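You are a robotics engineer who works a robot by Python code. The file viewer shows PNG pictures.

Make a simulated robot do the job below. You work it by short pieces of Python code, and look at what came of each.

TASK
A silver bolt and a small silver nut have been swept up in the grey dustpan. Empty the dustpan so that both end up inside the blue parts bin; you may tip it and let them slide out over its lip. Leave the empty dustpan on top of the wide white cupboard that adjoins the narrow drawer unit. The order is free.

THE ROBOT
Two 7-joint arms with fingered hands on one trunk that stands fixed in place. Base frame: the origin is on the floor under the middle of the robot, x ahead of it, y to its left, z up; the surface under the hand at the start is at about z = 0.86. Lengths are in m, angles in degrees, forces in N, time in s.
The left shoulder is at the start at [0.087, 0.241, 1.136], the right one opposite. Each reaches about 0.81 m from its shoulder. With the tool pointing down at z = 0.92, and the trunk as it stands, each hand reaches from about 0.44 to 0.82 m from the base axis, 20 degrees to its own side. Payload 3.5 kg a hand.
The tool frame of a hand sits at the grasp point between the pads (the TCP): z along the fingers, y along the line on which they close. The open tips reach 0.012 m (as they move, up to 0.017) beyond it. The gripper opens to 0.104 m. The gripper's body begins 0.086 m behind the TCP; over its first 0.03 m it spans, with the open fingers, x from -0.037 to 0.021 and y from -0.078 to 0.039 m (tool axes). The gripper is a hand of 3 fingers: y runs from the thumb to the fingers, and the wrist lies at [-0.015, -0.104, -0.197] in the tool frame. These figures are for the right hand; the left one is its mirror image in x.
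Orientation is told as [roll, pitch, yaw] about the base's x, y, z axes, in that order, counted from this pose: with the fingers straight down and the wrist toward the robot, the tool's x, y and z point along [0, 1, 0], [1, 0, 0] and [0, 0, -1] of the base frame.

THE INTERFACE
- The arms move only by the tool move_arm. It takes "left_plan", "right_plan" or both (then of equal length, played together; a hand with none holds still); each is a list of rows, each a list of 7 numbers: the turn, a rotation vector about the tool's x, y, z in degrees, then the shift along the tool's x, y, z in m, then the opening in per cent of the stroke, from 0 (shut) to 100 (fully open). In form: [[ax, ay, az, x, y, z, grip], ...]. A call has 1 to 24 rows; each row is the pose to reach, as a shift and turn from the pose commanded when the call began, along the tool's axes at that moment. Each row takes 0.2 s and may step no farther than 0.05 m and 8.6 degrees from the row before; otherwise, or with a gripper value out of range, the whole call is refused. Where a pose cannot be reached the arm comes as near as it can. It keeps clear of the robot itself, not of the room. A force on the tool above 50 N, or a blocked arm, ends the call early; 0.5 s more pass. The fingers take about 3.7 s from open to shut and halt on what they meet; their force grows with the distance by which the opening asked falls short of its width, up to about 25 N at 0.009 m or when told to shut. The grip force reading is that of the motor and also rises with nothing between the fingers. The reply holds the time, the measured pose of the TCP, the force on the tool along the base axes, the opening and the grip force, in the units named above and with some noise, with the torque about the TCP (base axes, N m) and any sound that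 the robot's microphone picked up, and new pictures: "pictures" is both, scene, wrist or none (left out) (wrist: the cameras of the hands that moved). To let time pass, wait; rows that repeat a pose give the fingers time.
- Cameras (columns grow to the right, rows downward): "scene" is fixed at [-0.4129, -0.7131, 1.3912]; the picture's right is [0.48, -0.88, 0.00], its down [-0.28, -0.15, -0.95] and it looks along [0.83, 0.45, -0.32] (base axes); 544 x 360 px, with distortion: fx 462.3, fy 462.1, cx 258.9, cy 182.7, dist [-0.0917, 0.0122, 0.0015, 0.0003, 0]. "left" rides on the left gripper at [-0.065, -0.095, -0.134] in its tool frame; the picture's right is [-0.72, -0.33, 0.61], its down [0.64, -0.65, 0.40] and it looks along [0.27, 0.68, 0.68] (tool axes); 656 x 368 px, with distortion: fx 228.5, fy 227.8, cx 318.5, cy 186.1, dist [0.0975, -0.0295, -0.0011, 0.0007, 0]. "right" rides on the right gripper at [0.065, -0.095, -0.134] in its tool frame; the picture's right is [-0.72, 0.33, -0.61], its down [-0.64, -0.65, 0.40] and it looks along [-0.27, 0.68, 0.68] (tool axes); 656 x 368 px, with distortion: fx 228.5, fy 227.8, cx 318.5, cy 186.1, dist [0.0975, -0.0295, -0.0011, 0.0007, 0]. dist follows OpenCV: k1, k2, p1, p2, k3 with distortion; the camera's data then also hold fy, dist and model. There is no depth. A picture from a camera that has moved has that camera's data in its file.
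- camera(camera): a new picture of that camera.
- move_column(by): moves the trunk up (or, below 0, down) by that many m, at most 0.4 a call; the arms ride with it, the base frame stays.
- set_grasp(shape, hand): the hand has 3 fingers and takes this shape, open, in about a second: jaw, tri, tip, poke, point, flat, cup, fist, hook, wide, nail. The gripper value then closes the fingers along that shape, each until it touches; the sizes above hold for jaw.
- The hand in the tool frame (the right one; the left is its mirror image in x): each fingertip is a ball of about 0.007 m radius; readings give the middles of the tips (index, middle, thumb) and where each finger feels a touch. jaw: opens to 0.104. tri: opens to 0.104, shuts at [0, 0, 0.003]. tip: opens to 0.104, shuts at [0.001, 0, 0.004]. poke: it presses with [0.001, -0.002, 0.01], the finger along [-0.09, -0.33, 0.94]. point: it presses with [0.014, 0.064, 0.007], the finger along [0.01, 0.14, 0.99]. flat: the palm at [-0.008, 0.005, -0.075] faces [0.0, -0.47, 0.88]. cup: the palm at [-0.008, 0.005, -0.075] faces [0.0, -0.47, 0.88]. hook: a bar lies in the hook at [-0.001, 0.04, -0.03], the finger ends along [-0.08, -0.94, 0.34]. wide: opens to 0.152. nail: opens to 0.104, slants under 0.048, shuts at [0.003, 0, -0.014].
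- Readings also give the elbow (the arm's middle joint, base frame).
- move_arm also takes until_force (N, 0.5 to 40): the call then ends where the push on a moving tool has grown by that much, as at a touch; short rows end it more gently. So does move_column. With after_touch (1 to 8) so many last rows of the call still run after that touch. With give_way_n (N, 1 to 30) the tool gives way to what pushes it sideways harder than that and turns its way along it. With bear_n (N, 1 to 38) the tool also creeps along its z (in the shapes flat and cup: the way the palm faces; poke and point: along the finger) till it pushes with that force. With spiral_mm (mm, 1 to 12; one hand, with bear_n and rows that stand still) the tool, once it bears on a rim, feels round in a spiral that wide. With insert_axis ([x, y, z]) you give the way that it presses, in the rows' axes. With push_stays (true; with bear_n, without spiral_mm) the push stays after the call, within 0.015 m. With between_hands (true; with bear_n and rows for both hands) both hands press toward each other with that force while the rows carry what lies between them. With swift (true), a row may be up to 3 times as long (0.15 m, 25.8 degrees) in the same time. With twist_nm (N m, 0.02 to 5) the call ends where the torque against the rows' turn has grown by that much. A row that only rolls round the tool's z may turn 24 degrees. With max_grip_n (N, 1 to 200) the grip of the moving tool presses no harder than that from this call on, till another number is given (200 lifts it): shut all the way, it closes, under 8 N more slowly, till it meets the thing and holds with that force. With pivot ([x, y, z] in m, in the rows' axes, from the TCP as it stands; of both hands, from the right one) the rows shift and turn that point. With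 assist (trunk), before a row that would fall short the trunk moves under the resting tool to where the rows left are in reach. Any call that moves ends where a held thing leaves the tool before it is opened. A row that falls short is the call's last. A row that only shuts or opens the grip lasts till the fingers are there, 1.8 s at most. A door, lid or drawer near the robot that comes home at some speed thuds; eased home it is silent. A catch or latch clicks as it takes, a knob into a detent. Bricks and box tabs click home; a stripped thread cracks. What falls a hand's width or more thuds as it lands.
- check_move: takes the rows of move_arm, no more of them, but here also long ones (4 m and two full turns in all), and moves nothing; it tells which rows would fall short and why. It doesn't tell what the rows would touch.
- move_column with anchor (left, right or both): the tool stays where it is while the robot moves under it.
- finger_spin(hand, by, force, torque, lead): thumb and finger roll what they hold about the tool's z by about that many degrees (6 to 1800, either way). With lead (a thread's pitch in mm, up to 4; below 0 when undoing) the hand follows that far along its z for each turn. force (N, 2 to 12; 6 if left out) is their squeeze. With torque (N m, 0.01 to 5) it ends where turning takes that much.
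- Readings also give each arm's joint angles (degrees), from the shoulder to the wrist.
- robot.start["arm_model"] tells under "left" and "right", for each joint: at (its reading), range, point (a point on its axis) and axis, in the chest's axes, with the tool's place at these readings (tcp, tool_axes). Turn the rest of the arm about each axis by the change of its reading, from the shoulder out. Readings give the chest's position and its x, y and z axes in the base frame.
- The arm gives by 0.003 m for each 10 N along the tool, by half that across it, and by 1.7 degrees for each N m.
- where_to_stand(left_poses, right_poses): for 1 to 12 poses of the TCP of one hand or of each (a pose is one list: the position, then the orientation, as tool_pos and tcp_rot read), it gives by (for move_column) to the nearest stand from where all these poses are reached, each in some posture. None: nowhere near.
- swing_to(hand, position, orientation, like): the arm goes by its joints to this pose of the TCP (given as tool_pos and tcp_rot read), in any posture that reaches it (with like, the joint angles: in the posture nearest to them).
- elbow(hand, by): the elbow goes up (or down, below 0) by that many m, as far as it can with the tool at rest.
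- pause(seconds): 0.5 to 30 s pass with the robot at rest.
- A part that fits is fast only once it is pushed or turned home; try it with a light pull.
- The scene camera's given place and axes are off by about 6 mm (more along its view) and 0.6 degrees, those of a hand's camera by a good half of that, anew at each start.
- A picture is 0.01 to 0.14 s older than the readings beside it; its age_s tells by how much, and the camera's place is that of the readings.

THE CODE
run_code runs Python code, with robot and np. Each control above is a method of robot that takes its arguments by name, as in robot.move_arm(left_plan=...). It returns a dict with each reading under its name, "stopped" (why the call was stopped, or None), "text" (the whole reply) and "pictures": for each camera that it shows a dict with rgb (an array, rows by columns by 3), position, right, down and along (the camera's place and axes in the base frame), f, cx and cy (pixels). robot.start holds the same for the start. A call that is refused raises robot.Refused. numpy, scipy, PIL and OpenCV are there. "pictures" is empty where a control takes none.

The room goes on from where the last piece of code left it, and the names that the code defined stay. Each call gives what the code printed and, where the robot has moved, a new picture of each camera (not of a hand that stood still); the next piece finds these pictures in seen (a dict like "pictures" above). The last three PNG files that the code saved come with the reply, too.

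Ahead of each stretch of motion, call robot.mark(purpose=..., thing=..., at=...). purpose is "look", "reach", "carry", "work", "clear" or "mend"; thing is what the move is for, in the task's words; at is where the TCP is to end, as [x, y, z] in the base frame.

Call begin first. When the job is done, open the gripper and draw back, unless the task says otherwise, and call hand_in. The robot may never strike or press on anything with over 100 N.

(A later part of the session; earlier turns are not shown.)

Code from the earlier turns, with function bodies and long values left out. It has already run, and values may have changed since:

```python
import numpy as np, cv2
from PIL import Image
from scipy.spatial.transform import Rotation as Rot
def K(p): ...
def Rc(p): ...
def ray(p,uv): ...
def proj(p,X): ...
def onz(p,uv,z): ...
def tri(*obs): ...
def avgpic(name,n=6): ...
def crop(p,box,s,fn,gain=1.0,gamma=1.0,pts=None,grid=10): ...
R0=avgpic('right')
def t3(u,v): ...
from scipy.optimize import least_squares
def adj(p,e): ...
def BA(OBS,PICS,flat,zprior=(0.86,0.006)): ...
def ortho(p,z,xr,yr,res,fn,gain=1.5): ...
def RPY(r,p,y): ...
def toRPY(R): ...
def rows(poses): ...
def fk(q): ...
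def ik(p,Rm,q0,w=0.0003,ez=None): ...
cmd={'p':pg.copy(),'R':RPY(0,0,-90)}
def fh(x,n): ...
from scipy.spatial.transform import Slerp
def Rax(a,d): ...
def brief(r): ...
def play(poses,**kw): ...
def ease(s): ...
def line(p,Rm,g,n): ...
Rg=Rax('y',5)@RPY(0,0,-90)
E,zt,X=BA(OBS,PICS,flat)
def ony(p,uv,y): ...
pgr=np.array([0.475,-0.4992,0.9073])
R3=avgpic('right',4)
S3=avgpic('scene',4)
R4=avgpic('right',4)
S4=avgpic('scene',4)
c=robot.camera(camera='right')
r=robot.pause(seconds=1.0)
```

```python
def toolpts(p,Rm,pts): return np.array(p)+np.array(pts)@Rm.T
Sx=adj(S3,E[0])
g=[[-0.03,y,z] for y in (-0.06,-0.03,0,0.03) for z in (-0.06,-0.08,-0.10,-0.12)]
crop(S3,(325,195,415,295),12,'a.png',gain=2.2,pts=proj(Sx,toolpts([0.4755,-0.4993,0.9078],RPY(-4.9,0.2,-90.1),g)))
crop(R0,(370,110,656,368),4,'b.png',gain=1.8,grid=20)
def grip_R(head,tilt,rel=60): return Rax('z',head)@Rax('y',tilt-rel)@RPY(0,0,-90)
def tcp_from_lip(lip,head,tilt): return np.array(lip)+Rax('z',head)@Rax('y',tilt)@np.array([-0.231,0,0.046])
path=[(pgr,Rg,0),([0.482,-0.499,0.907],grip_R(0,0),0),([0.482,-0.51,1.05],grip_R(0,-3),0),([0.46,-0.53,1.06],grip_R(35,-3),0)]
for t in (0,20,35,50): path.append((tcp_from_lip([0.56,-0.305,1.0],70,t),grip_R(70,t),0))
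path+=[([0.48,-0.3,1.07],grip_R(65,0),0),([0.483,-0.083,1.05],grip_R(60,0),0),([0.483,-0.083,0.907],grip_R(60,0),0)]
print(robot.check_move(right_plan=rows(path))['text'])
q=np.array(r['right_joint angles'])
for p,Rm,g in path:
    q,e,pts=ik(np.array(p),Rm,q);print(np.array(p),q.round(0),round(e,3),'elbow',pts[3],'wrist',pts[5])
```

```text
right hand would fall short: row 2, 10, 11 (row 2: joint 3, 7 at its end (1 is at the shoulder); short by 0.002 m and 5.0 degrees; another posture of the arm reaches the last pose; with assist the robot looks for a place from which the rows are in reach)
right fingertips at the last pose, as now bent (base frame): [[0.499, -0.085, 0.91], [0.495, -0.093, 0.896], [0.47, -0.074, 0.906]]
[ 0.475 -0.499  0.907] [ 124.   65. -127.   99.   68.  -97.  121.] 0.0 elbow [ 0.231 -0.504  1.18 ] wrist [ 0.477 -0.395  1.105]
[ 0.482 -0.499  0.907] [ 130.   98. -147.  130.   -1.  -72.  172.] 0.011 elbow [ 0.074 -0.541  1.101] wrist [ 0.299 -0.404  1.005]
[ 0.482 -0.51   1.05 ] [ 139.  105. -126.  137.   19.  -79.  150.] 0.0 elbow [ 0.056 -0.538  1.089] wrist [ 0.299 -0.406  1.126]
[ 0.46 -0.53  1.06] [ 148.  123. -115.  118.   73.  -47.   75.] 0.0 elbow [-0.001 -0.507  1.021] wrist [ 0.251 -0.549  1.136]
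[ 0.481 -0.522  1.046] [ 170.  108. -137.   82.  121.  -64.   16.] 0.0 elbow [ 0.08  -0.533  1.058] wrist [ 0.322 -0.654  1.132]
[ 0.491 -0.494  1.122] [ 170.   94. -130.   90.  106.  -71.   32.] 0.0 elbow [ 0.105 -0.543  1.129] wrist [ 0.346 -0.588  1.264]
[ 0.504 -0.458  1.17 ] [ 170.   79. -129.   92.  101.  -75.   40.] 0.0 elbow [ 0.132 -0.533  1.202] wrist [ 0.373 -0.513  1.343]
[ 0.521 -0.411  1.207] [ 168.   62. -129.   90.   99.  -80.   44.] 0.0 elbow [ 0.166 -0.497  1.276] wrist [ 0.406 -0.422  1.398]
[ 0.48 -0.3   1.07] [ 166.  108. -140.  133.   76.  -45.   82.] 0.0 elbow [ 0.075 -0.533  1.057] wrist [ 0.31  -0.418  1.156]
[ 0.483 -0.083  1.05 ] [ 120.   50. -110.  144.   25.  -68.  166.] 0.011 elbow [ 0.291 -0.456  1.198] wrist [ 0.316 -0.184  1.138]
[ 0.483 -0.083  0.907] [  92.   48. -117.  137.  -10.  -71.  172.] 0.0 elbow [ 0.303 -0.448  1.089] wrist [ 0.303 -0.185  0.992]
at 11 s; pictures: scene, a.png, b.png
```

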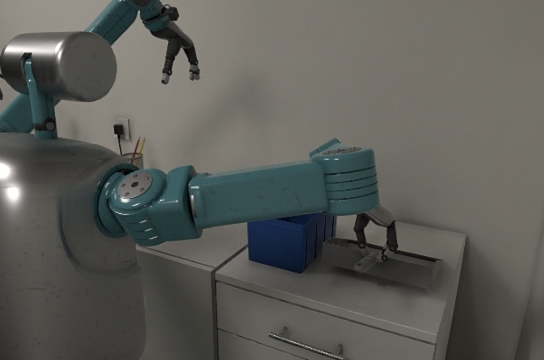

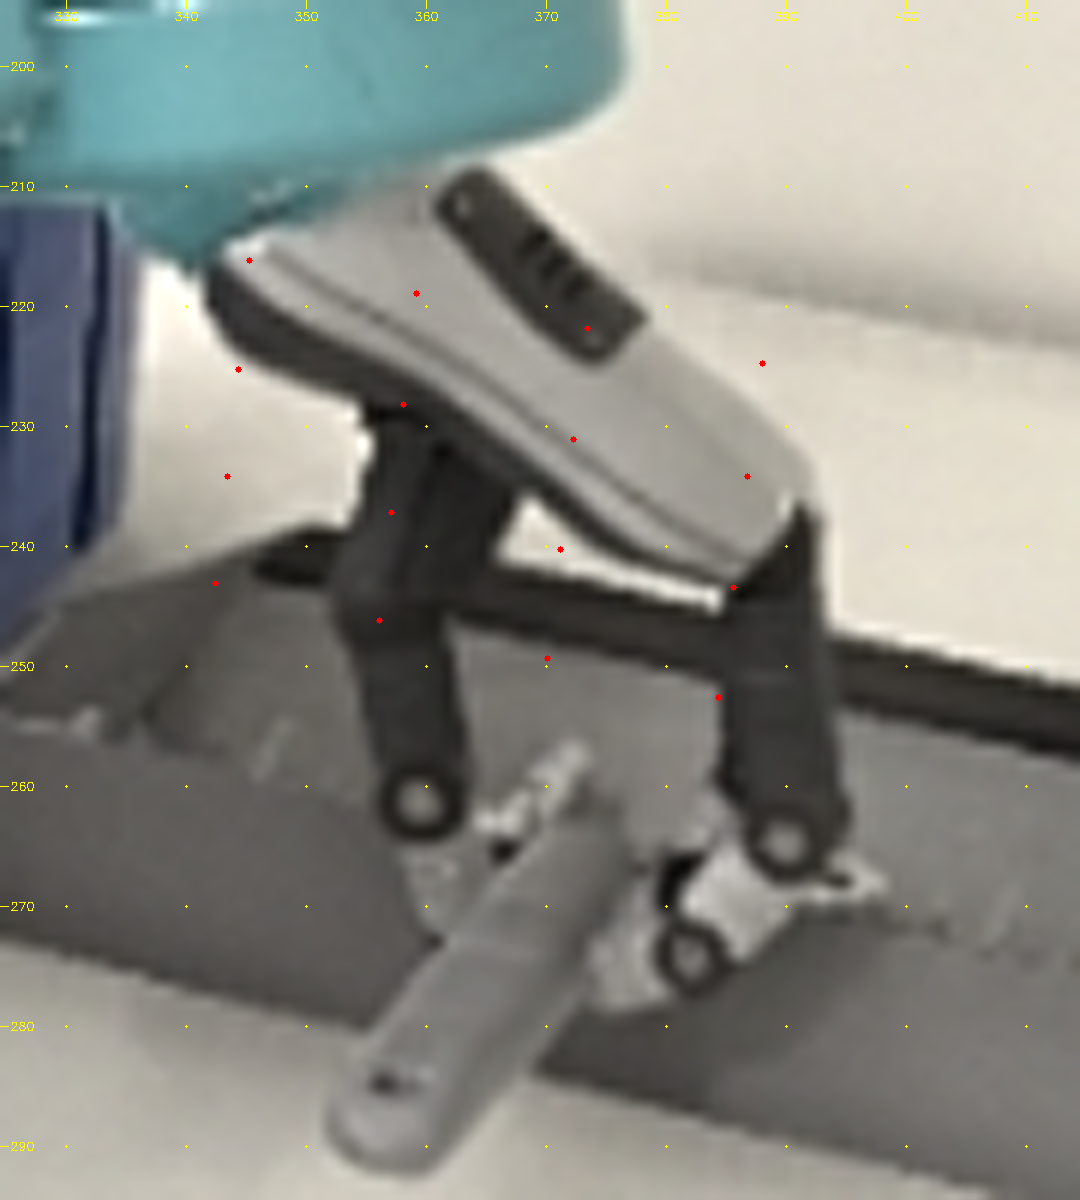

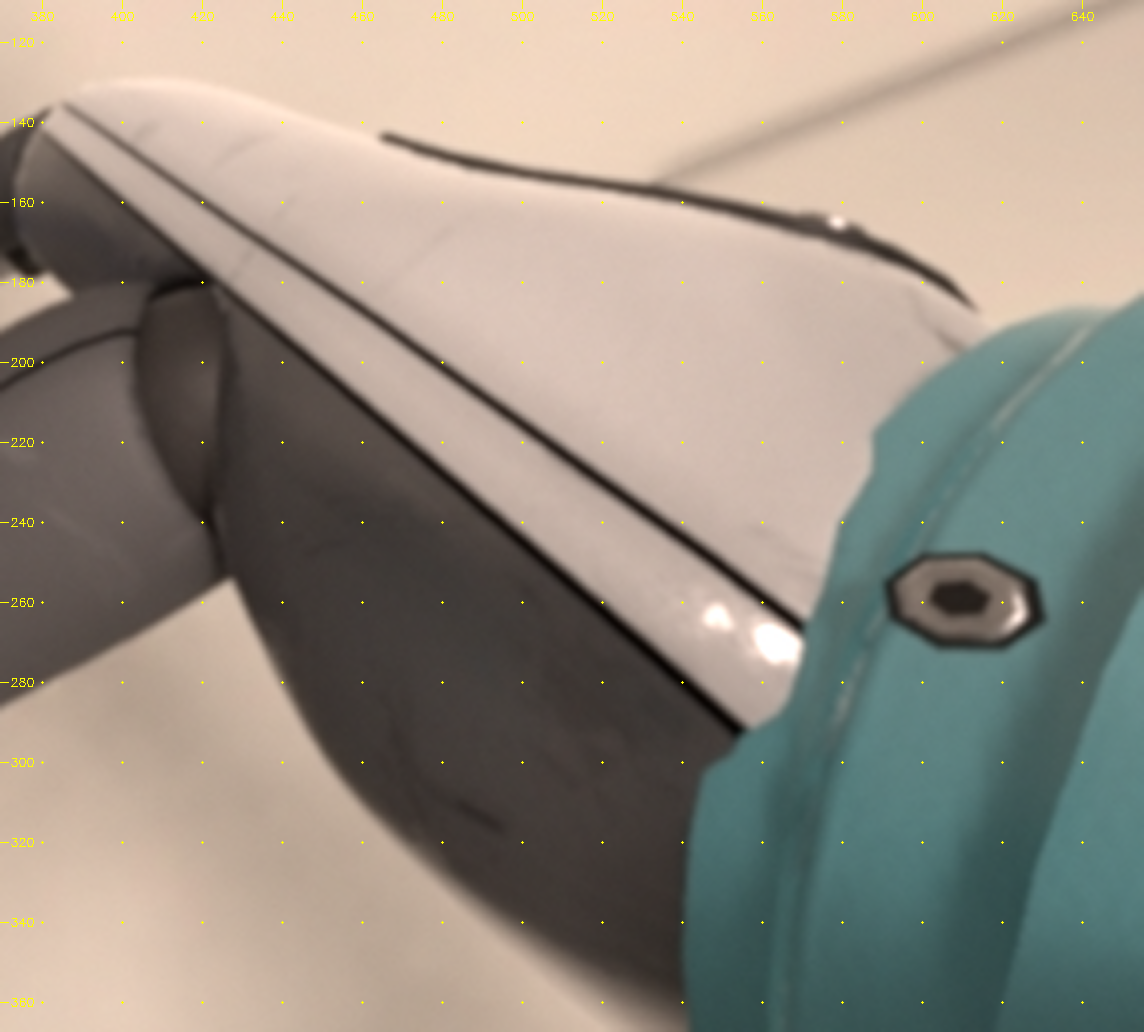

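```python
keys=[('up',pgr,Rg),('r20',[0.478,-0.499,0.907],grip_R(0,0,20)),('r40',[0.48,-0.499,0.907],grip_R(0,0,40)),('r60',[0.482,-0.499,0.907],grip_R(0,0)),('lift',[0.482,-0.51,1.05],grip_R(0,-3)),
('p0',tcp_from_lip([0.56,-0.305,1.0],70,0),grip_R(70,0)),('p35',tcp_from_lip([0.56,-0.305,1.0],70,35),grip_R(70,35)),('p50',tcp_from_lip([0.56,-0.305,1.0],70,50),grip_R(70,50)),
('above',[0.52,-0.083,1.04],grip_R(62,0)),('place',[0.487,-0.083,0.907],grip_R(62,0))]
for n,p,Rm in keys:
    print(n)
    for ez in (1.1,1.04,0.98,0.92):
        best=None
        for q0 in ([20,60,-30,110,60,-80,110],[70,60,-80,110,60,-80,110],[-30,70,10,110,60,-80,110]):
            q,e,pts=ik(np.array(p),Rm,np.array(q0,float),w=0.00003,ez=ez)
            sc=e*10+abs(pts[3][2]-ez)
            if best is None or sc<best[0]: best=(sc,q,e,pts)
        print('  ',best[1].round(0),round(best[2],3),best[3][3])
```

```text
up
   [  82.   68.  -72.   99.   52. -113.  111.] 0.0 [ 0.222 -0.51   1.1  ]
   [  75.   67.  -63.   99.   48. -115.  109.] 0.001 [ 0.221 -0.508  1.086]
   [  74.   67.  -62.   99.   48. -115.  109.] 0.001 [ 0.221 -0.508  1.084]
   [  73.   67.  -61.   99.   47. -115.  109.] 0.002 [ 0.221 -0.507  1.083]
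r20
   [ 60.  80. -55. 118.  41. -96. 131.] 0.0 [ 0.154 -0.534  1.1  ]
   [  31.   70.  -18.  118.   32. -104.  120.] 0.0 [ 0.151 -0.521  1.04 ]
   [  25.   56.   -3.  118.   20. -111.  106.] 0.0 [ 0.156 -0.491  0.98 ]
   [  26.   39.    8.  118.    3. -114.   87.] 0.0 [ 0.175 -0.434  0.92 ]
r40
   [ -2.  85.  -3. 127.  23. -82. 150.] 0.0 [ 0.109 -0.541  1.1  ]
   [ -2.  72.   4. 127.  19. -87. 137.] 0.0 [ 0.096 -0.528  1.04 ]
   [  2.  59.   9. 127.  13. -91. 124.] 0.0 [ 0.092 -0.5    0.98 ]
   [  7.  43.  14. 127.   5. -94. 107.] 0.0 [ 0.1   -0.453  0.92 ]
r60
   [-28.  80.  10. 129.  -4. -74. 172.] 0.0 [ 0.081 -0.539  1.082]
   [-21.  71.   9. 129.  -5. -73. 161.] 0.0 [ 0.062 -0.527  1.04 ]
   [-15.  57.  12. 129.  -6. -72. 146.] 0.0 [ 0.043 -0.496  0.98 ]
   [ -9.  42.  16. 129.  -7. -70. 128.] 0.0 [ 0.039 -0.447  0.92 ]
lift
   [-48.  76.  61. 137.  19. -78. 152.] 0.0 [ 0.055 -0.54   1.1  ]
   [-17.  68.  37. 137.  17. -82. 139.] 0.0 [ 0.062 -0.527  1.04 ]
   [ -1.  57.  30. 137.  14. -86. 125.] 0.0 [ 0.08 -0.5   0.98]
   [ 12.  42.  28. 137.   9. -90. 107.] 0.0 [ 0.116 -0.451  0.92 ]
p0
   [ 141.  102. -121.   82.  136.  -55.    9.] 0.0 [ 0.068 -0.541  1.1  ]
   [ -1.  68.  40.  82. 115. -68.  19.] 0.0 [ 0.089 -0.528  1.04 ]
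   [ 25.  53.  41.  82.  90. -89.  23.] 0.0 [ 0.151 -0.492  0.98 ]
   [  41.   42.   49.   82.   72. -105.   21.] 0.0 [ 0.211 -0.458  0.965]
p35
   [  76.   61.   -3.   92.   69. -109.   37.] 0.0 [ 0.234 -0.503  1.1  ]
   [  76.   55.    3.   92.   62. -115.   34.] 0.0 [ 0.255 -0.488  1.089]
   [  75.   55.    3.   92.   62. -115.   34.] 0.001 [ 0.255 -0.488  1.088]
   [  75.   55.    4.   92.   62. -115.   34.] 0.002 [ 0.255 -0.488  1.087]
p50
   [ 101.   56.  -32.   90.   64. -115.   39.] 0.001 [ 0.269 -0.482  1.161]
   [ 101.   56.  -32.   90.   63. -115.   39.] 0.001 [ 0.269 -0.482  1.16 ]
   [ 100.   56.  -31.   91.   63. -115.   39.] 0.002 [ 0.269 -0.482  1.159]
   [ 100.   56.  -31.   91.   63. -115.   39.] 0.002 [ 0.269 -0.482  1.158]
above
   [ 89.  53. -80. 138.  24. -68. 144.] 0.0 [ 0.288 -0.464  1.1  ]
   [ 71.  49. -60. 138.  24. -74. 131.] 0.0 [ 0.283 -0.451  1.04 ]
   [ 56.  40. -43. 138.  23. -80. 118.] 0.0 [ 0.275 -0.42   0.98 ]
   [ 44.  26. -28. 138.  20. -86. 101.] 0.0 [ 0.261 -0.362  0.92 ]
place
   [  93.   49. -118.  136.  -10.  -67.  172.] 0.0 [ 0.301 -0.452  1.095]
   [ 74.  53. -96. 136.  -9. -65. 157.] 0.0 [ 0.268 -0.464  1.04 ]
   [ 50.  51. -70. 136.  -6. -63. 140.] 0.0 [ 0.229 -0.459  0.98 ]
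   [ 30.  43. -47. 136.  -2. -61. 121.] 0.0 [ 0.184 -0.43   0.92 ]
at 11 s; pictures: none, as the robot has not moved
```

```python
Rc3=adj(R3,E[1]);Rc4=adj(R4,E[1])
M={'nut':onz(Rc3,(201.5,130.5),0.873),'brt':onz(Rc3,(335,130),0.9095),'knee':onz(Rc3,(304,91.5),0.9095),'strip':onz(Rc3,(179,10),0.865),'hole':onz(Rc3,(395,298),0.921),
't1':onz(Rc3,(177,355),0.9095),'t2':onz(Rc3,(199,323),0.9095),'t6':onz(Rc3,(258,232),0.9095)}
for k,v in M.items(): print(k,v.round(4).tolist())
def fitpose(obs,M,c,x0=None):
    def f(x):
        Rm=Rot.from_rotvec(x[:3]).as_matrix()
        return np.concatenate([proj(p,Rm@(M[k]-c)+x[3:])[0]-uv for p,k,uv in obs])
    s=least_squares(f,np.r_[0,0,0,c] if x0 is None else x0);print('res',s.fun.round(1))
    return Rot.from_rotvec(s.x[:3]),s.x[3:]
o4=[(Rc4,k,uv) for k,uv in {'nut':(203,156),'brt':(330,139.5),'knee':(296,110),'strip':(185.5,62),'hole':(404,299),'t1':(169,352),'t2':(190,321),'t6':(248.5,239)}.items()]
c=np.array([0.498,-0.499,0.861])
Rp,tp=fitpose(o4,M,c);print(Rp.as_euler('xyz',degrees=True),tp)
for n,v in {'lipL':[0.714,-0.379,0.861],'lipR':[0.714,-0.619,0.861],'bL':[0.498,-0.379,0.861],'bR':[0.498,-0.619,0.861],'grip':[0.4755,-0.4993,0.9078]}.items(): print(n,(Rp.apply(np.array(v)-c)+tp).round(4).tolist())
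```

```text
nut [0.5805, -0.528, 0.873]
brt [0.4993, -0.6179, 0.9095]
knee [0.5483, -0.6195, 0.9095]
strip [0.6689, -0.6174, 0.865]
hole [0.3839, -0.4977, 0.921]
t1 [0.5107, -0.4092, 0.9095]
t2 [0.5103, -0.4212, 0.9095]
t6 [0.5104, -0.472, 0.9095]
res [ 0.6  0.2 -0.3  0.2 -0.7 -0.7 -0.4 -0.   0.1  0.8 -0.2 -1.3  0.1  1.3  0.4 -0.4]
[-0.119  7.435 -1.388] [ 0.491 -0.501  0.89 ]
lipL [0.708, -0.386, 0.8621]
lipR [0.7023, -0.626, 0.8626]
bL [0.4939, -0.3809, 0.89]
bR [0.4881, -0.6208, 0.8905]
grip [0.4747, -0.5006, 0.9396]
at 11 s; pictures: none, as the robot has not moved
```

```python
R5=avgpic('right',6)
def track(pa,pb,pts,win=21):
    a=np.clip(pa['rgb'].mean(2)*2,0,255).astype(np.uint8);b=np.clip(pb['rgb'].mean(2)*2*pa['rgb'].mean()/pb['rgb'].mean(),0,255).astype(np.uint8)
    p0=np.array(pts,np.float32)[:,None];p1,st,er=cv2.calcOpticalFlowPyrLK(a,b,p0,None,winSize=(win,win),maxLevel=2)
    return (p1-p0)[:,0]
print(track(R4,R5,[(203,156),(330,139.5),(404,299),(169,352),(248.5,239),(313,212),(329,221),(298,252)],15))
crop(R5,(265,175,365,275),9,'a.png',gain=2.5)
crop(R3,(265,175,365,275),9,'b.png',gain=2.5)
```

```text
[[-1.579  0.031]
 [-1.143 -0.708]
 [-0.479 -1.174]
 [-0.84   0.869]
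 [-0.474  0.17 ]
 [-1.86  -1.247]
 [ 0.189 -0.454]
 [-0.331 -0.269]]
at 11 s; pictures: a.png, b.png
```

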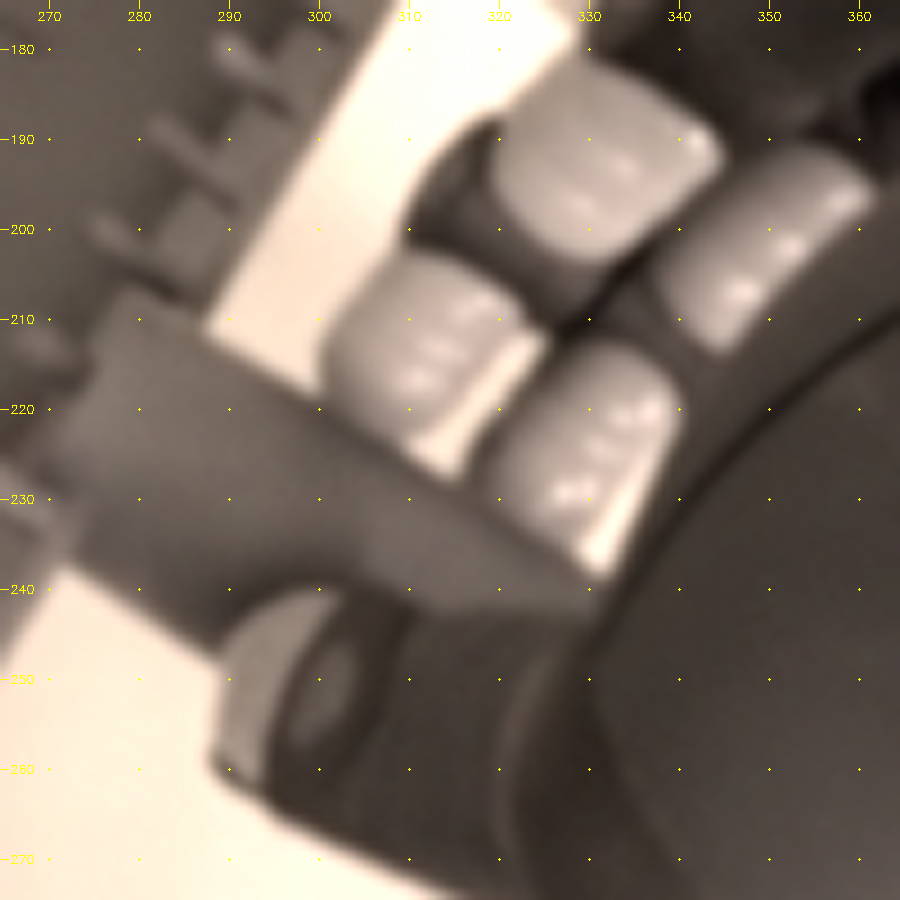

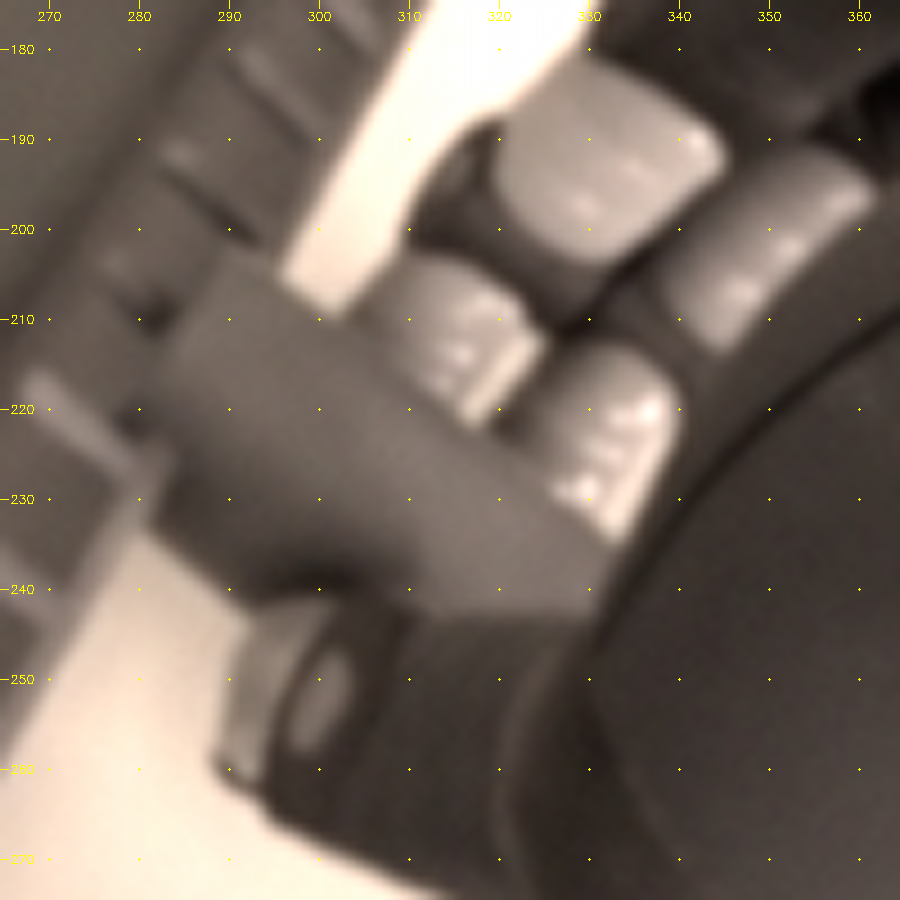

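```python
lip=np.array([0.705,-0.506,0.8615])
pl=[]
for i in range(1,6):
    Q=Rax('y',-7.5*ease(i/5));pl.append((lip+Q@(cmd['p']-lip),Q@cmd['R'],0))
print(pl[-1][0])
robot.mark(purpose='mend',thing='grey dustpan',at=pl[-1][0].round(3).tolist())
r=play(pl)
for i in range(2):
    r=robot.pause(seconds=0.5);print(r['right_fingertips'],r.get('right_touch'),r['right_mean force'],r['right_torque'])
```

```text
[ 0.466 -0.499  0.917]
stopped None
time: 12.4
right_tool_pos: [0.4659, -0.4978, 0.9154]
right_tcp_rot: [6.4, 0.0, -90.0]
right_force: [-0.2, -0.3, -1.6]
right_torque: [-0.04, 0.04, -0.02]
right_gripper_width: 0.0164
right_grip_force: 25.1
right_shape: jaw
right_fingertips: [[0.0072, 0.0152, 0.0042], [-0.0112, 0.0148, 0.0026], [-0.0002, -0.0162, 0.0012]]
right_touch: [[0.0066, 0.0106, 0.0037], [-0.0108, 0.0114, 0.0036], [-0.0003, -0.0108, 0.0021]]
right_joint angles: [127.3, 74.3, -125.9, 111.3, 59.5, -95.6, 128.6]
right_elbow: [0.1879, -0.5245, 1.168]
right joints allow a turn about the tool's z of: [70.0, -260.0]
chest position: [0.068, -0.0001, 1.1393]
[[0.0072, 0.0152, 0.0042], [-0.0112, 0.0148, 0.0026], [-0.0002, -0.0162, 0.0012]] [[0.0062, 0.0108, 0.0033], [-0.0113, 0.0113, 0.0041], [-0.0006, -0.0111, 0.0021]] [0.27, 0.21, -1.63] [0.01, 0.05, -0.03]
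[[0.0072, 0.0152, 0.0042], [-0.0112, 0.0148, 0.0026], [-0.0002, -0.0162, 0.0012]] [[0.0059, 0.0112, 0.0038], [-0.0115, 0.0104, 0.0024], [0.0002, -0.0111, 0.0016]] [-0.43, -0.3, -1.96] [-0.03, 0.05, -0.05]
at 13 s; pictures: scene, right
```

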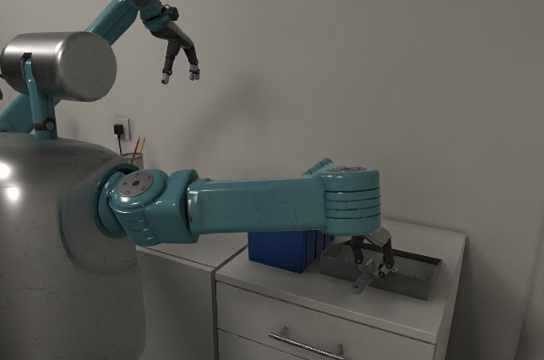

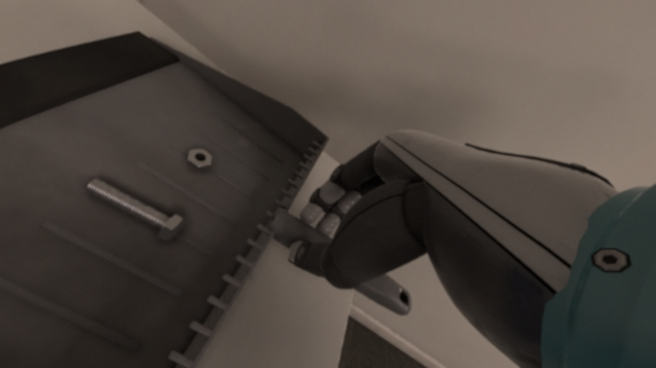

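```python
R6=avgpic('right',6);S6=avgpic('scene',4)
d4={'nut':(203,156),'brt':(330,139.5),'knee':(296,110),'strip':(185.5,62),'hole':(404,299),'t1':(169,352),'t2':(190,321),'t6':(248.5,239)}
dd=track(R4,R6,list(d4.values()),15);print(dd)
Rc6=adj(R6,E[1])
Rp,tp=fitpose([(Rc6,k,np.array(uv)+d) for (k,uv),d in zip(d4.items(),dd)],M,c);print(Rp.as_euler('xyz',degrees=True),tp)
for n,v in {'lipL':[0.714,-0.379,0.861],'lipR':[0.714,-0.619,0.861],'bL':[0.498,-0.379,0.861],'bR':[0.498,-0.619,0.861],'grip':[0.4755,-0.4993,0.9078]}.items(): print(n,(Rp.apply(np.array(v)-c)+tp).round(4).tolist())
def camtool(p,pos,rot):
    Rm=RPY(*rot);q=dict(p);q['position']=Rm.T@(p['position']-np.array(pos))
    for k in ('right','down','along'): q[k]=Rm.T@p[k]
    return q
for nm,pp in (('adj',Rc6),('raw',R6)):
    CT=camtool(pp,r['right_tool_pos'],r['right_tcp_rot']);print(nm,CT['position'])
    print(proj(CT,r['right_fingertips']))
    for lab,a,b in (('R3',(310,215.5),(290,240.5)),('R5',(308,224),(285,246))):
        A_=ony(CT,a,0);B_=ony(CT,b,0);print(lab,A_.round(4).tolist(),B_.round(4).tolist(),(A_[2]+B_[2])/2)
crop(S6,(335,235,405,305),14,'a.png',gain=2.5)
crop(S3,(335,235,405,305),14,'b.png',gain=2.5)
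crop(R6,(265,175,425,325),7,'c.png',gain=2.5)
```

```text
[[-3.194  0.276]
 [-1.634 -1.648]
 [ 0.647  0.384]
 [-5.977 -1.852]
 [-0.613 -2.469]
 [ 0.98   3.291]
 [ 0.614  2.841]
 [-0.421  1.046]]
res [ 1.1 -0.  -0.5  0.9 -3.6 -2.1  0.8 -0.1  0.2  1.6 -0.1 -1.   0.3  1.2  0.6 -0.6]
[ 0.35  -0.362 -0.445] [ 0.489 -0.5    0.863]
lipL [0.7058, -0.3813, 0.865]
lipR [0.704, -0.6213, 0.8635]
bL [0.4898, -0.3797, 0.8636]
bR [0.488, -0.6197, 0.8622]
grip [0.4661, -0.5001, 0.9096]
adj [ 0.065 -0.091 -0.137]
[[304.963 217.018]
 [322.422 230.342]
 [298.852 255.377]]
R3 [0.0147, 0.0, -0.0209] [0.0032, 0.0, 0.0207] -9.425426492538219e-05
R5 [0.0095, 0.0, -0.012] [0.0003, 0.0, 0.0327] 0.010354785878475513
raw [ 0.066 -0.093 -0.136]
[[307.737 215.204]
 [325.104 228.566]
 [301.887 253.143]]
R3 [0.0144, 0.0, -0.0169] [0.0026, 0.0, 0.0257] 0.004416211749171374
R5 [0.009, 0.0, -0.0078] [-0.0003, 0.0, 0.038] 0.015113349084812516
at 13 s; pictures: a.png, b.png, c.png
```

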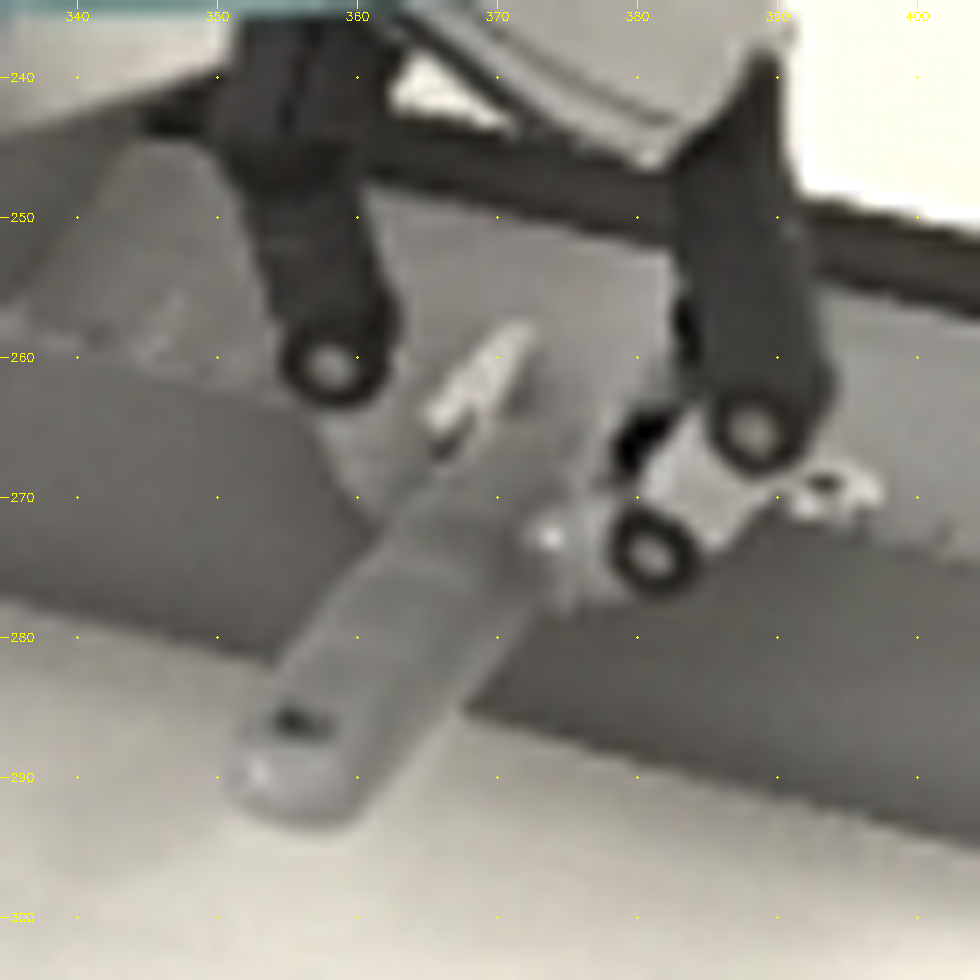

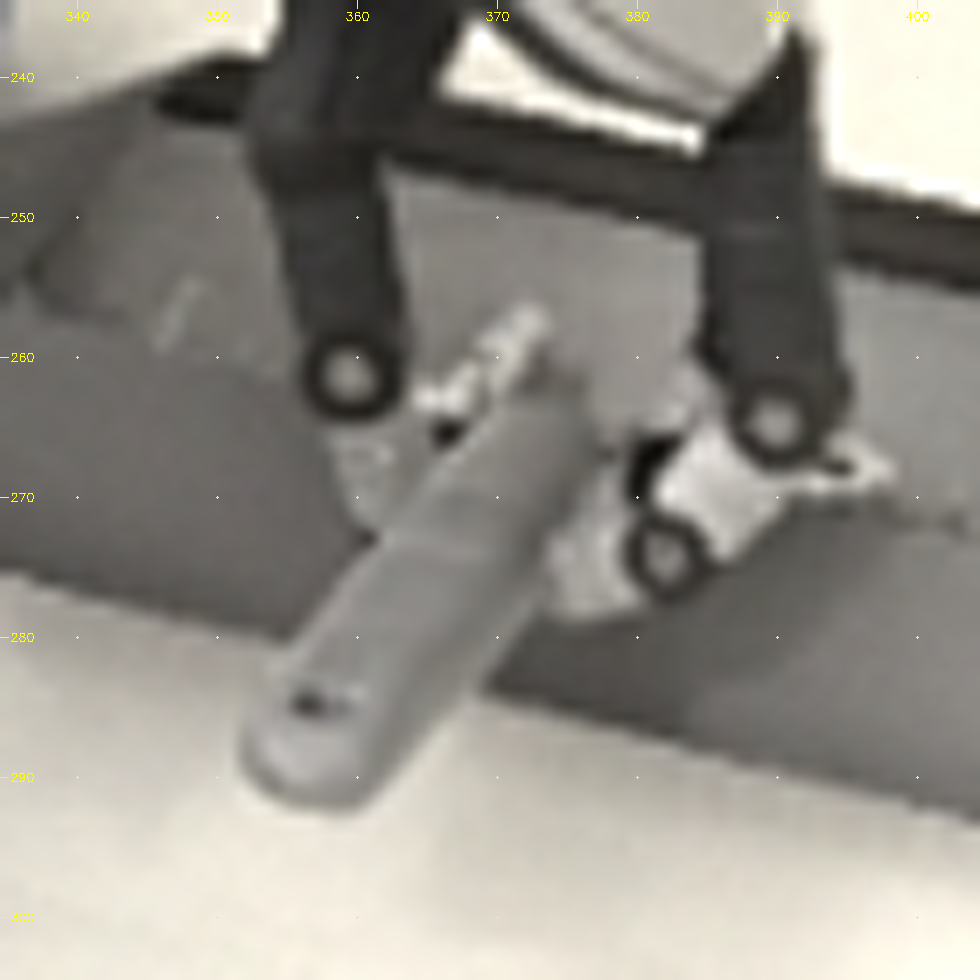

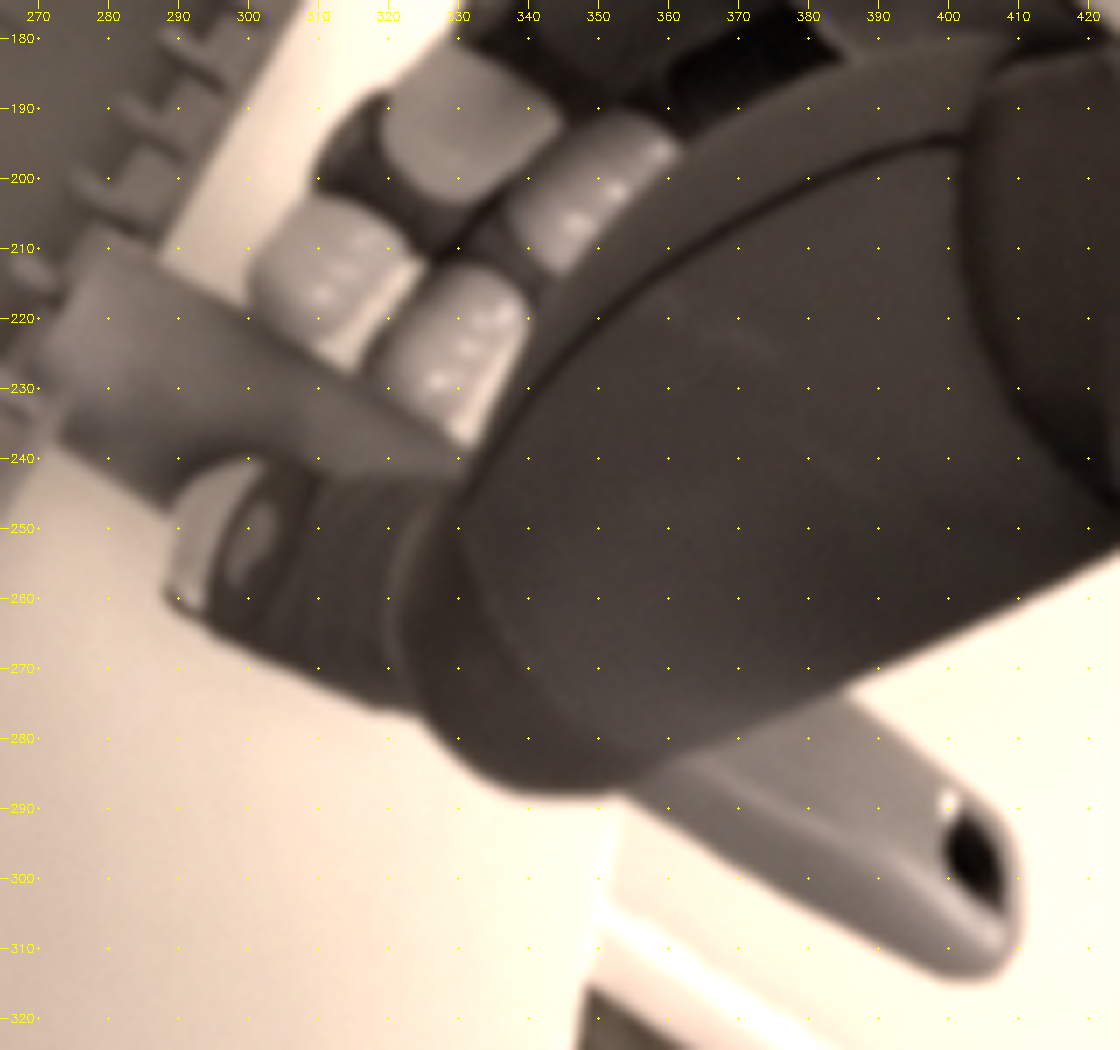

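```python
def grip_R(head,tilt,rel=62,off=-8): return Rax('z',head)@Rax('y',tilt)@Rax('z',off)@Rax('y',-rel)@RPY(0,0,-90)
pk=np.array([0.469,-0.4997,0.908])
robot.mark(purpose='mend',thing='grey dustpan',at=pk.tolist())
r=robot.elbow(hand='right',by=-0.10);brief(r)
print(robot.check_move(right_plan=rows(line(pk,grip_R(0,0),40,12)))['text'])
```

```text
stopped None
time: 15.7
right_tool_pos: [0.4659, -0.4981, 0.9156]
right_tcp_rot: [6.3, 0.1, -90.0]
right_force: [0.6, -0.2, -2.1]
right_torque: [0.03, 0.03, 0.0]
right_gripper_width: 0.0164
right_grip_force: 24.5
right_shape: jaw
right_fingertips: [[0.0072, 0.0152, 0.0042], [-0.0112, 0.0148, 0.0026], [-0.0002, -0.0162, 0.0012]]
right_touch: [[0.0055, 0.0109, 0.0043], [-0.0111, 0.0106, 0.0024], [-0.0002, -0.0106, 0.0024]]
right_joint angles: [52.7, 70.5, -37.4, 111.2, 41.5, -113.3, 113.5]
right_elbow: [0.182, -0.5175, 1.0634]
chest position: [0.068, -0.0001, 1.1396]
every row is in reach
right fingertips at the last pose, as now bent (base frame): [[0.473, -0.515, 0.911], [0.464, -0.514, 0.897], [0.473, -0.484, 0.907]]
at 16 s; pictures: scene
```

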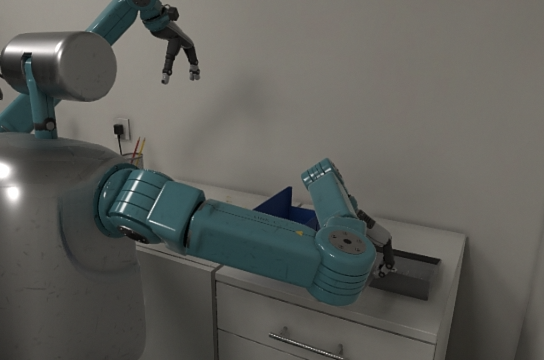

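```python
def tcp_from_lip(lip,head,tilt): return np.array(lip)+Rax('z',head)@Rax('y',tilt)@np.array([-0.236,0,0.047])
for H in (70,80):
    path=[(pk,grip_R(0,0),0),([0.469,-0.51,1.05],grip_R(0,-3),0),([0.46,-0.53,1.06],grip_R(35,-3),0)]
    for t in (0,20,35,50,20): path.append((tcp_from_lip([0.57,-0.305,1.0],H,t),grip_R(H,t),0))
    path+=[([0.52,-0.3,1.07],grip_R(70,0),0),([0.51,-0.085,1.05],grip_R(63,0),0),([0.485,-0.085,0.908],grip_R(63,0),0)]
    print(robot.check_move(right_plan=rows(path))['text'])
```

```text
right hand would fall short: row 11 (row 11: joint 1, 4, 7 at its end (1 is at the shoulder); short by 0.114 m and 0.0 degrees; another posture of the arm reaches the last pose; with assist the robot looks for a place from which the rows are in reach)
right fingertips at the last pose, as now bent (base frame): [[0.501, -0.088, 0.911], [0.496, -0.096, 0.897], [0.473, -0.074, 0.907]]
right hand would fall short: row 11 (row 11: joint 1, 4, 7 at its end (1 is at the shoulder); short by 0.115 m and 0.0 degrees; another posture of the arm reaches the last pose; with assist the robot looks for a place from which the rows are in reach)
right fingertips at the last pose, as now bent (base frame): [[0.501, -0.088, 0.911], [0.496, -0.096, 0.897], [0.473, -0.074, 0.907]]
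at 16 s; pictures: scene
```

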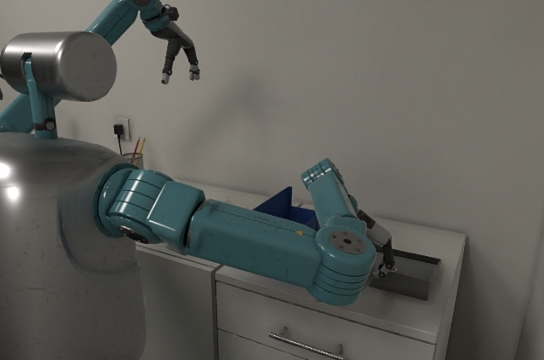

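```python
robot.mark(purpose='mend',thing='grey dustpan',at=pk.tolist())
p1=cmd['p']+[0,0,-0.003];R1m=cmd['R']
pl=[(p1,R1m,0),(p1,R1m,36)]
sl=Slerp([0,1],Rot.from_matrix([R1m,grip_R(0,0)]))
n=12
for i in range(1,n+1):
    s=ease(i/n);pl.append((p1+(pk-p1)*s,sl(s).as_matrix(),36))
r=play(pl)
R7=avgpic('right',5);S7=avgpic('scene',5)
crop(S7,(300,210,420,310),10,'a.png',gain=2.2)
crop(R7,(200,120,520,368),4,'b.png',gain=2.2,grid=20)
```

```text
stopped None
time: 19.9
right_tool_pos: [0.4686, -0.5, 0.9068]
right_tcp_rot: [61.9, -0.1, -98.1]
right_force: [-0.1, 0.1, 0.6]
right_torque: [0.02, 0.04, -0.01]
right_gripper_width: 0.0387
right_grip_force: 0.1
right_shape: jaw
right_fingertips: [[0.0057, 0.0251, 0.0038], [-0.0113, 0.0262, 0.0043], [0.0004, -0.0273, 0.0035]]
right_joint angles: [-10.0, 74.6, -5.7, 130.7, -7.1, -86.3, 171.3]
right_elbow: [0.0848, -0.5316, 1.0508]
right joints allow a turn about the tool's z of: [80.0, -350.0]
chest position: [0.0663, -0.0006, 1.1412]
at 20 s; pictures: scene, right, a.png, b.png
```

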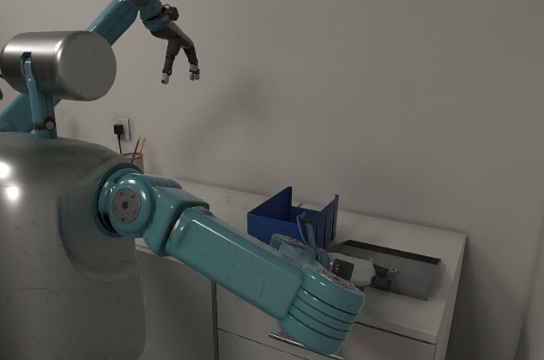

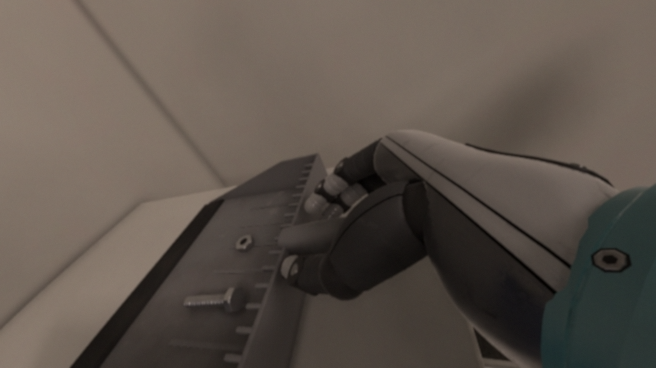

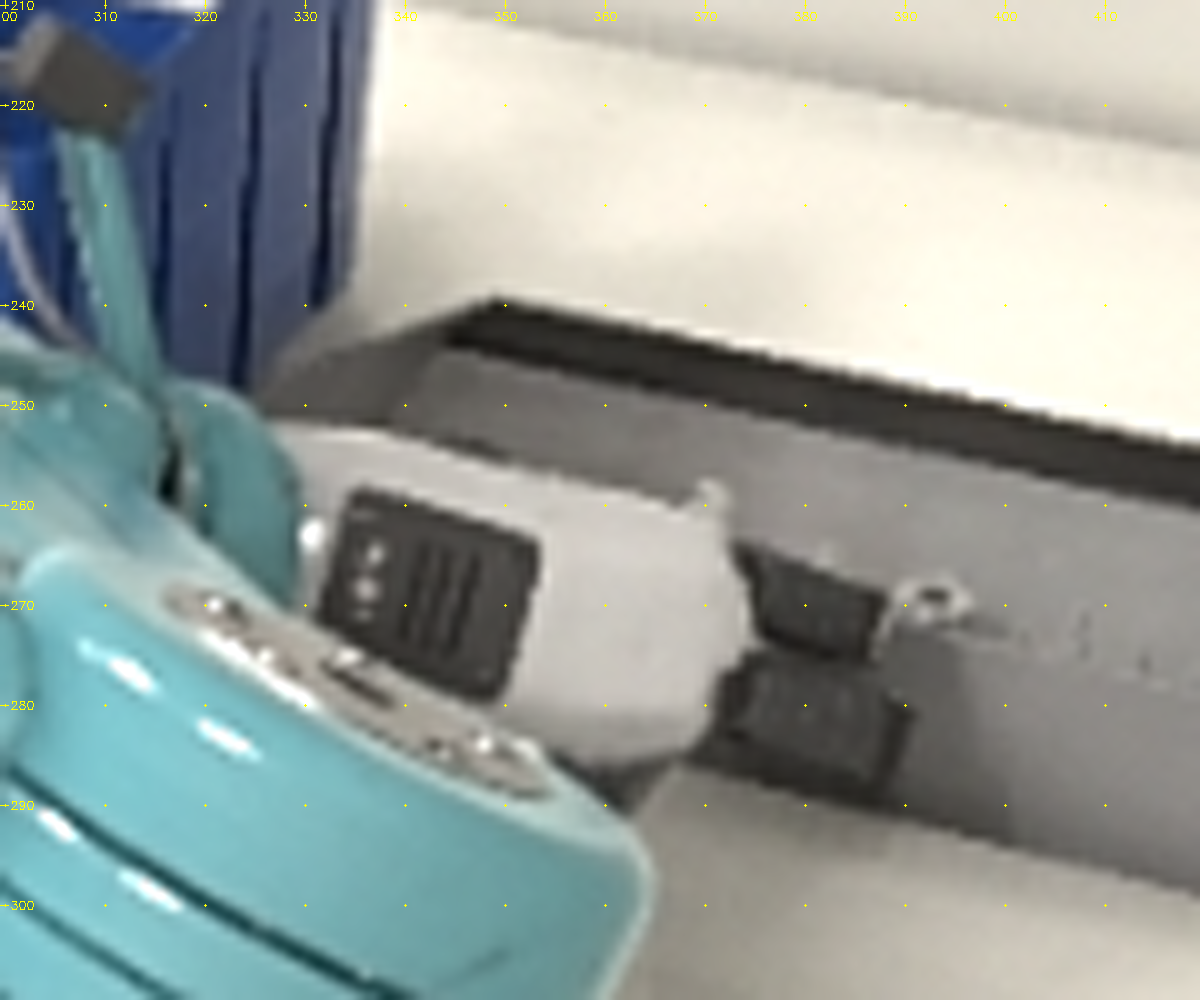

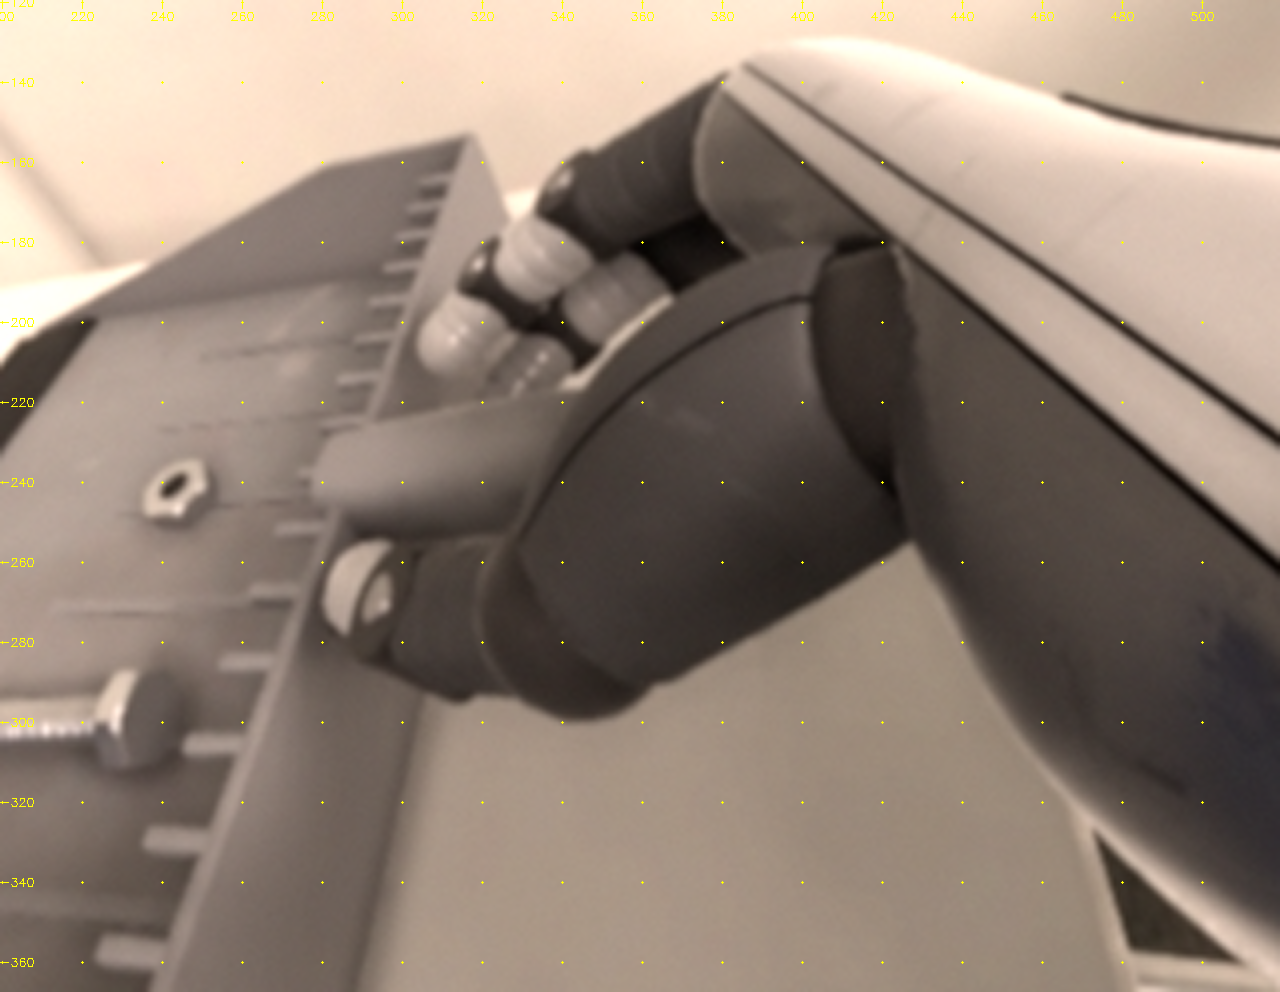

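```python
M['t3']=np.array([0.5103,-0.434,0.9095]);M['t4']=np.array([0.5103,-0.4467,0.9095]);M['t5']=np.array([0.5103,-0.4594,0.9095]);M['t7']=np.array([0.5103,-0.4847,0.9095])
tips=np.array(r['right_tool_pos'])+np.array(r['right_fingertips'])@RPY(*r['right_tcp_rot']).T
print(tips.round(4).tolist())
for w in (1,0.5):
    Rc7=adj(R7,E[1]*w)
    print({k:proj(Rc7,v+[-0.009,-0.001,0])[0].round(1) for k,v in M.items()})
    print(proj(Rc7,tips))
    A_=ony(Rc7,(320,220),-0.4995);B_=ony(Rc7,(310,253),-0.4995);print(A_,B_,(A_+B_)/2)
Rc7=adj(R7,E[1])
o7=[(Rc7,k,uv) for k,uv in {'nut':(243,240.5),'brt':(317,153),'knee':(281,161),'strip':(224,199),'t1':(223.5,356.5),'t2':(235.5,329),'t3':(245.5,305.5),'t4':(254.5,285),'t6':(268.5,251.5)}.items()]
Rp,tp=fitpose(o7,M,c);print(Rp.as_euler('xyz',degrees=True),tp.round(4).tolist())
```

```text
[[0.471, -0.5257, 0.9101], [0.4634, -0.5257, 0.8949], [0.4757, -0.4734, 0.9055]]
{'nut': array([241.2, 239.3]), 'brt': array([314.8, 152.9]), 'knee': array([279.4, 159.9]), 'strip': array([223.5, 199. ]), 'hole': array([453.6, 207.7]), 't1': array([204.2, 384.3]), 't2': array([218.5, 353.8]), 't6': array([257.9, 265. ]), 't3': array([230.9, 326. ]), 't4': array([241.3, 302.5]), 't5': array([250.3, 282.4]), 't7': array([264.9, 249.5])}
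[[312.801 206.561]
 [327.197 217.967]
 [292.617 266.54 ]]
[ 0.455 -0.499  0.92 ] [ 0.478 -0.499  0.883] [ 0.467 -0.499  0.902]
{'nut': array([242.4, 238.6]), 'brt': array([315.9, 152.3]), 'knee': array([280.5, 159.4]), 'strip': array([224.6, 198.5]), 'hole': array([455.5, 206.4]), 't1': array([206.5, 382.2]), 't2': array([220.6, 351.9]), 't6': array([259.5, 263.8]), 't3': array([232.9, 324.3]), 't4': array([243.2, 301. ]), 't5': array([252., 281.]), 't7': array([266.4, 248.4])}
[[314.144 205.713]
 [328.493 217.145]
 [294.19  265.343]]
[ 0.457 -0.499  0.919] [ 0.48  -0.499  0.882] [ 0.468 -0.499  0.901]
res [ 1.3 -4.2 -0.6  0.9  0.5  0.  -0.9  2.1 -0.1  0.2 -0.   0.6  0.3 -0.2 -0.1 -0.2 -0.4  0.5]
[ 2.895 -1.18   2.765] [0.4871, -0.5082, 0.8596]
at 20 s; pictures: none, as the robot has not moved
```

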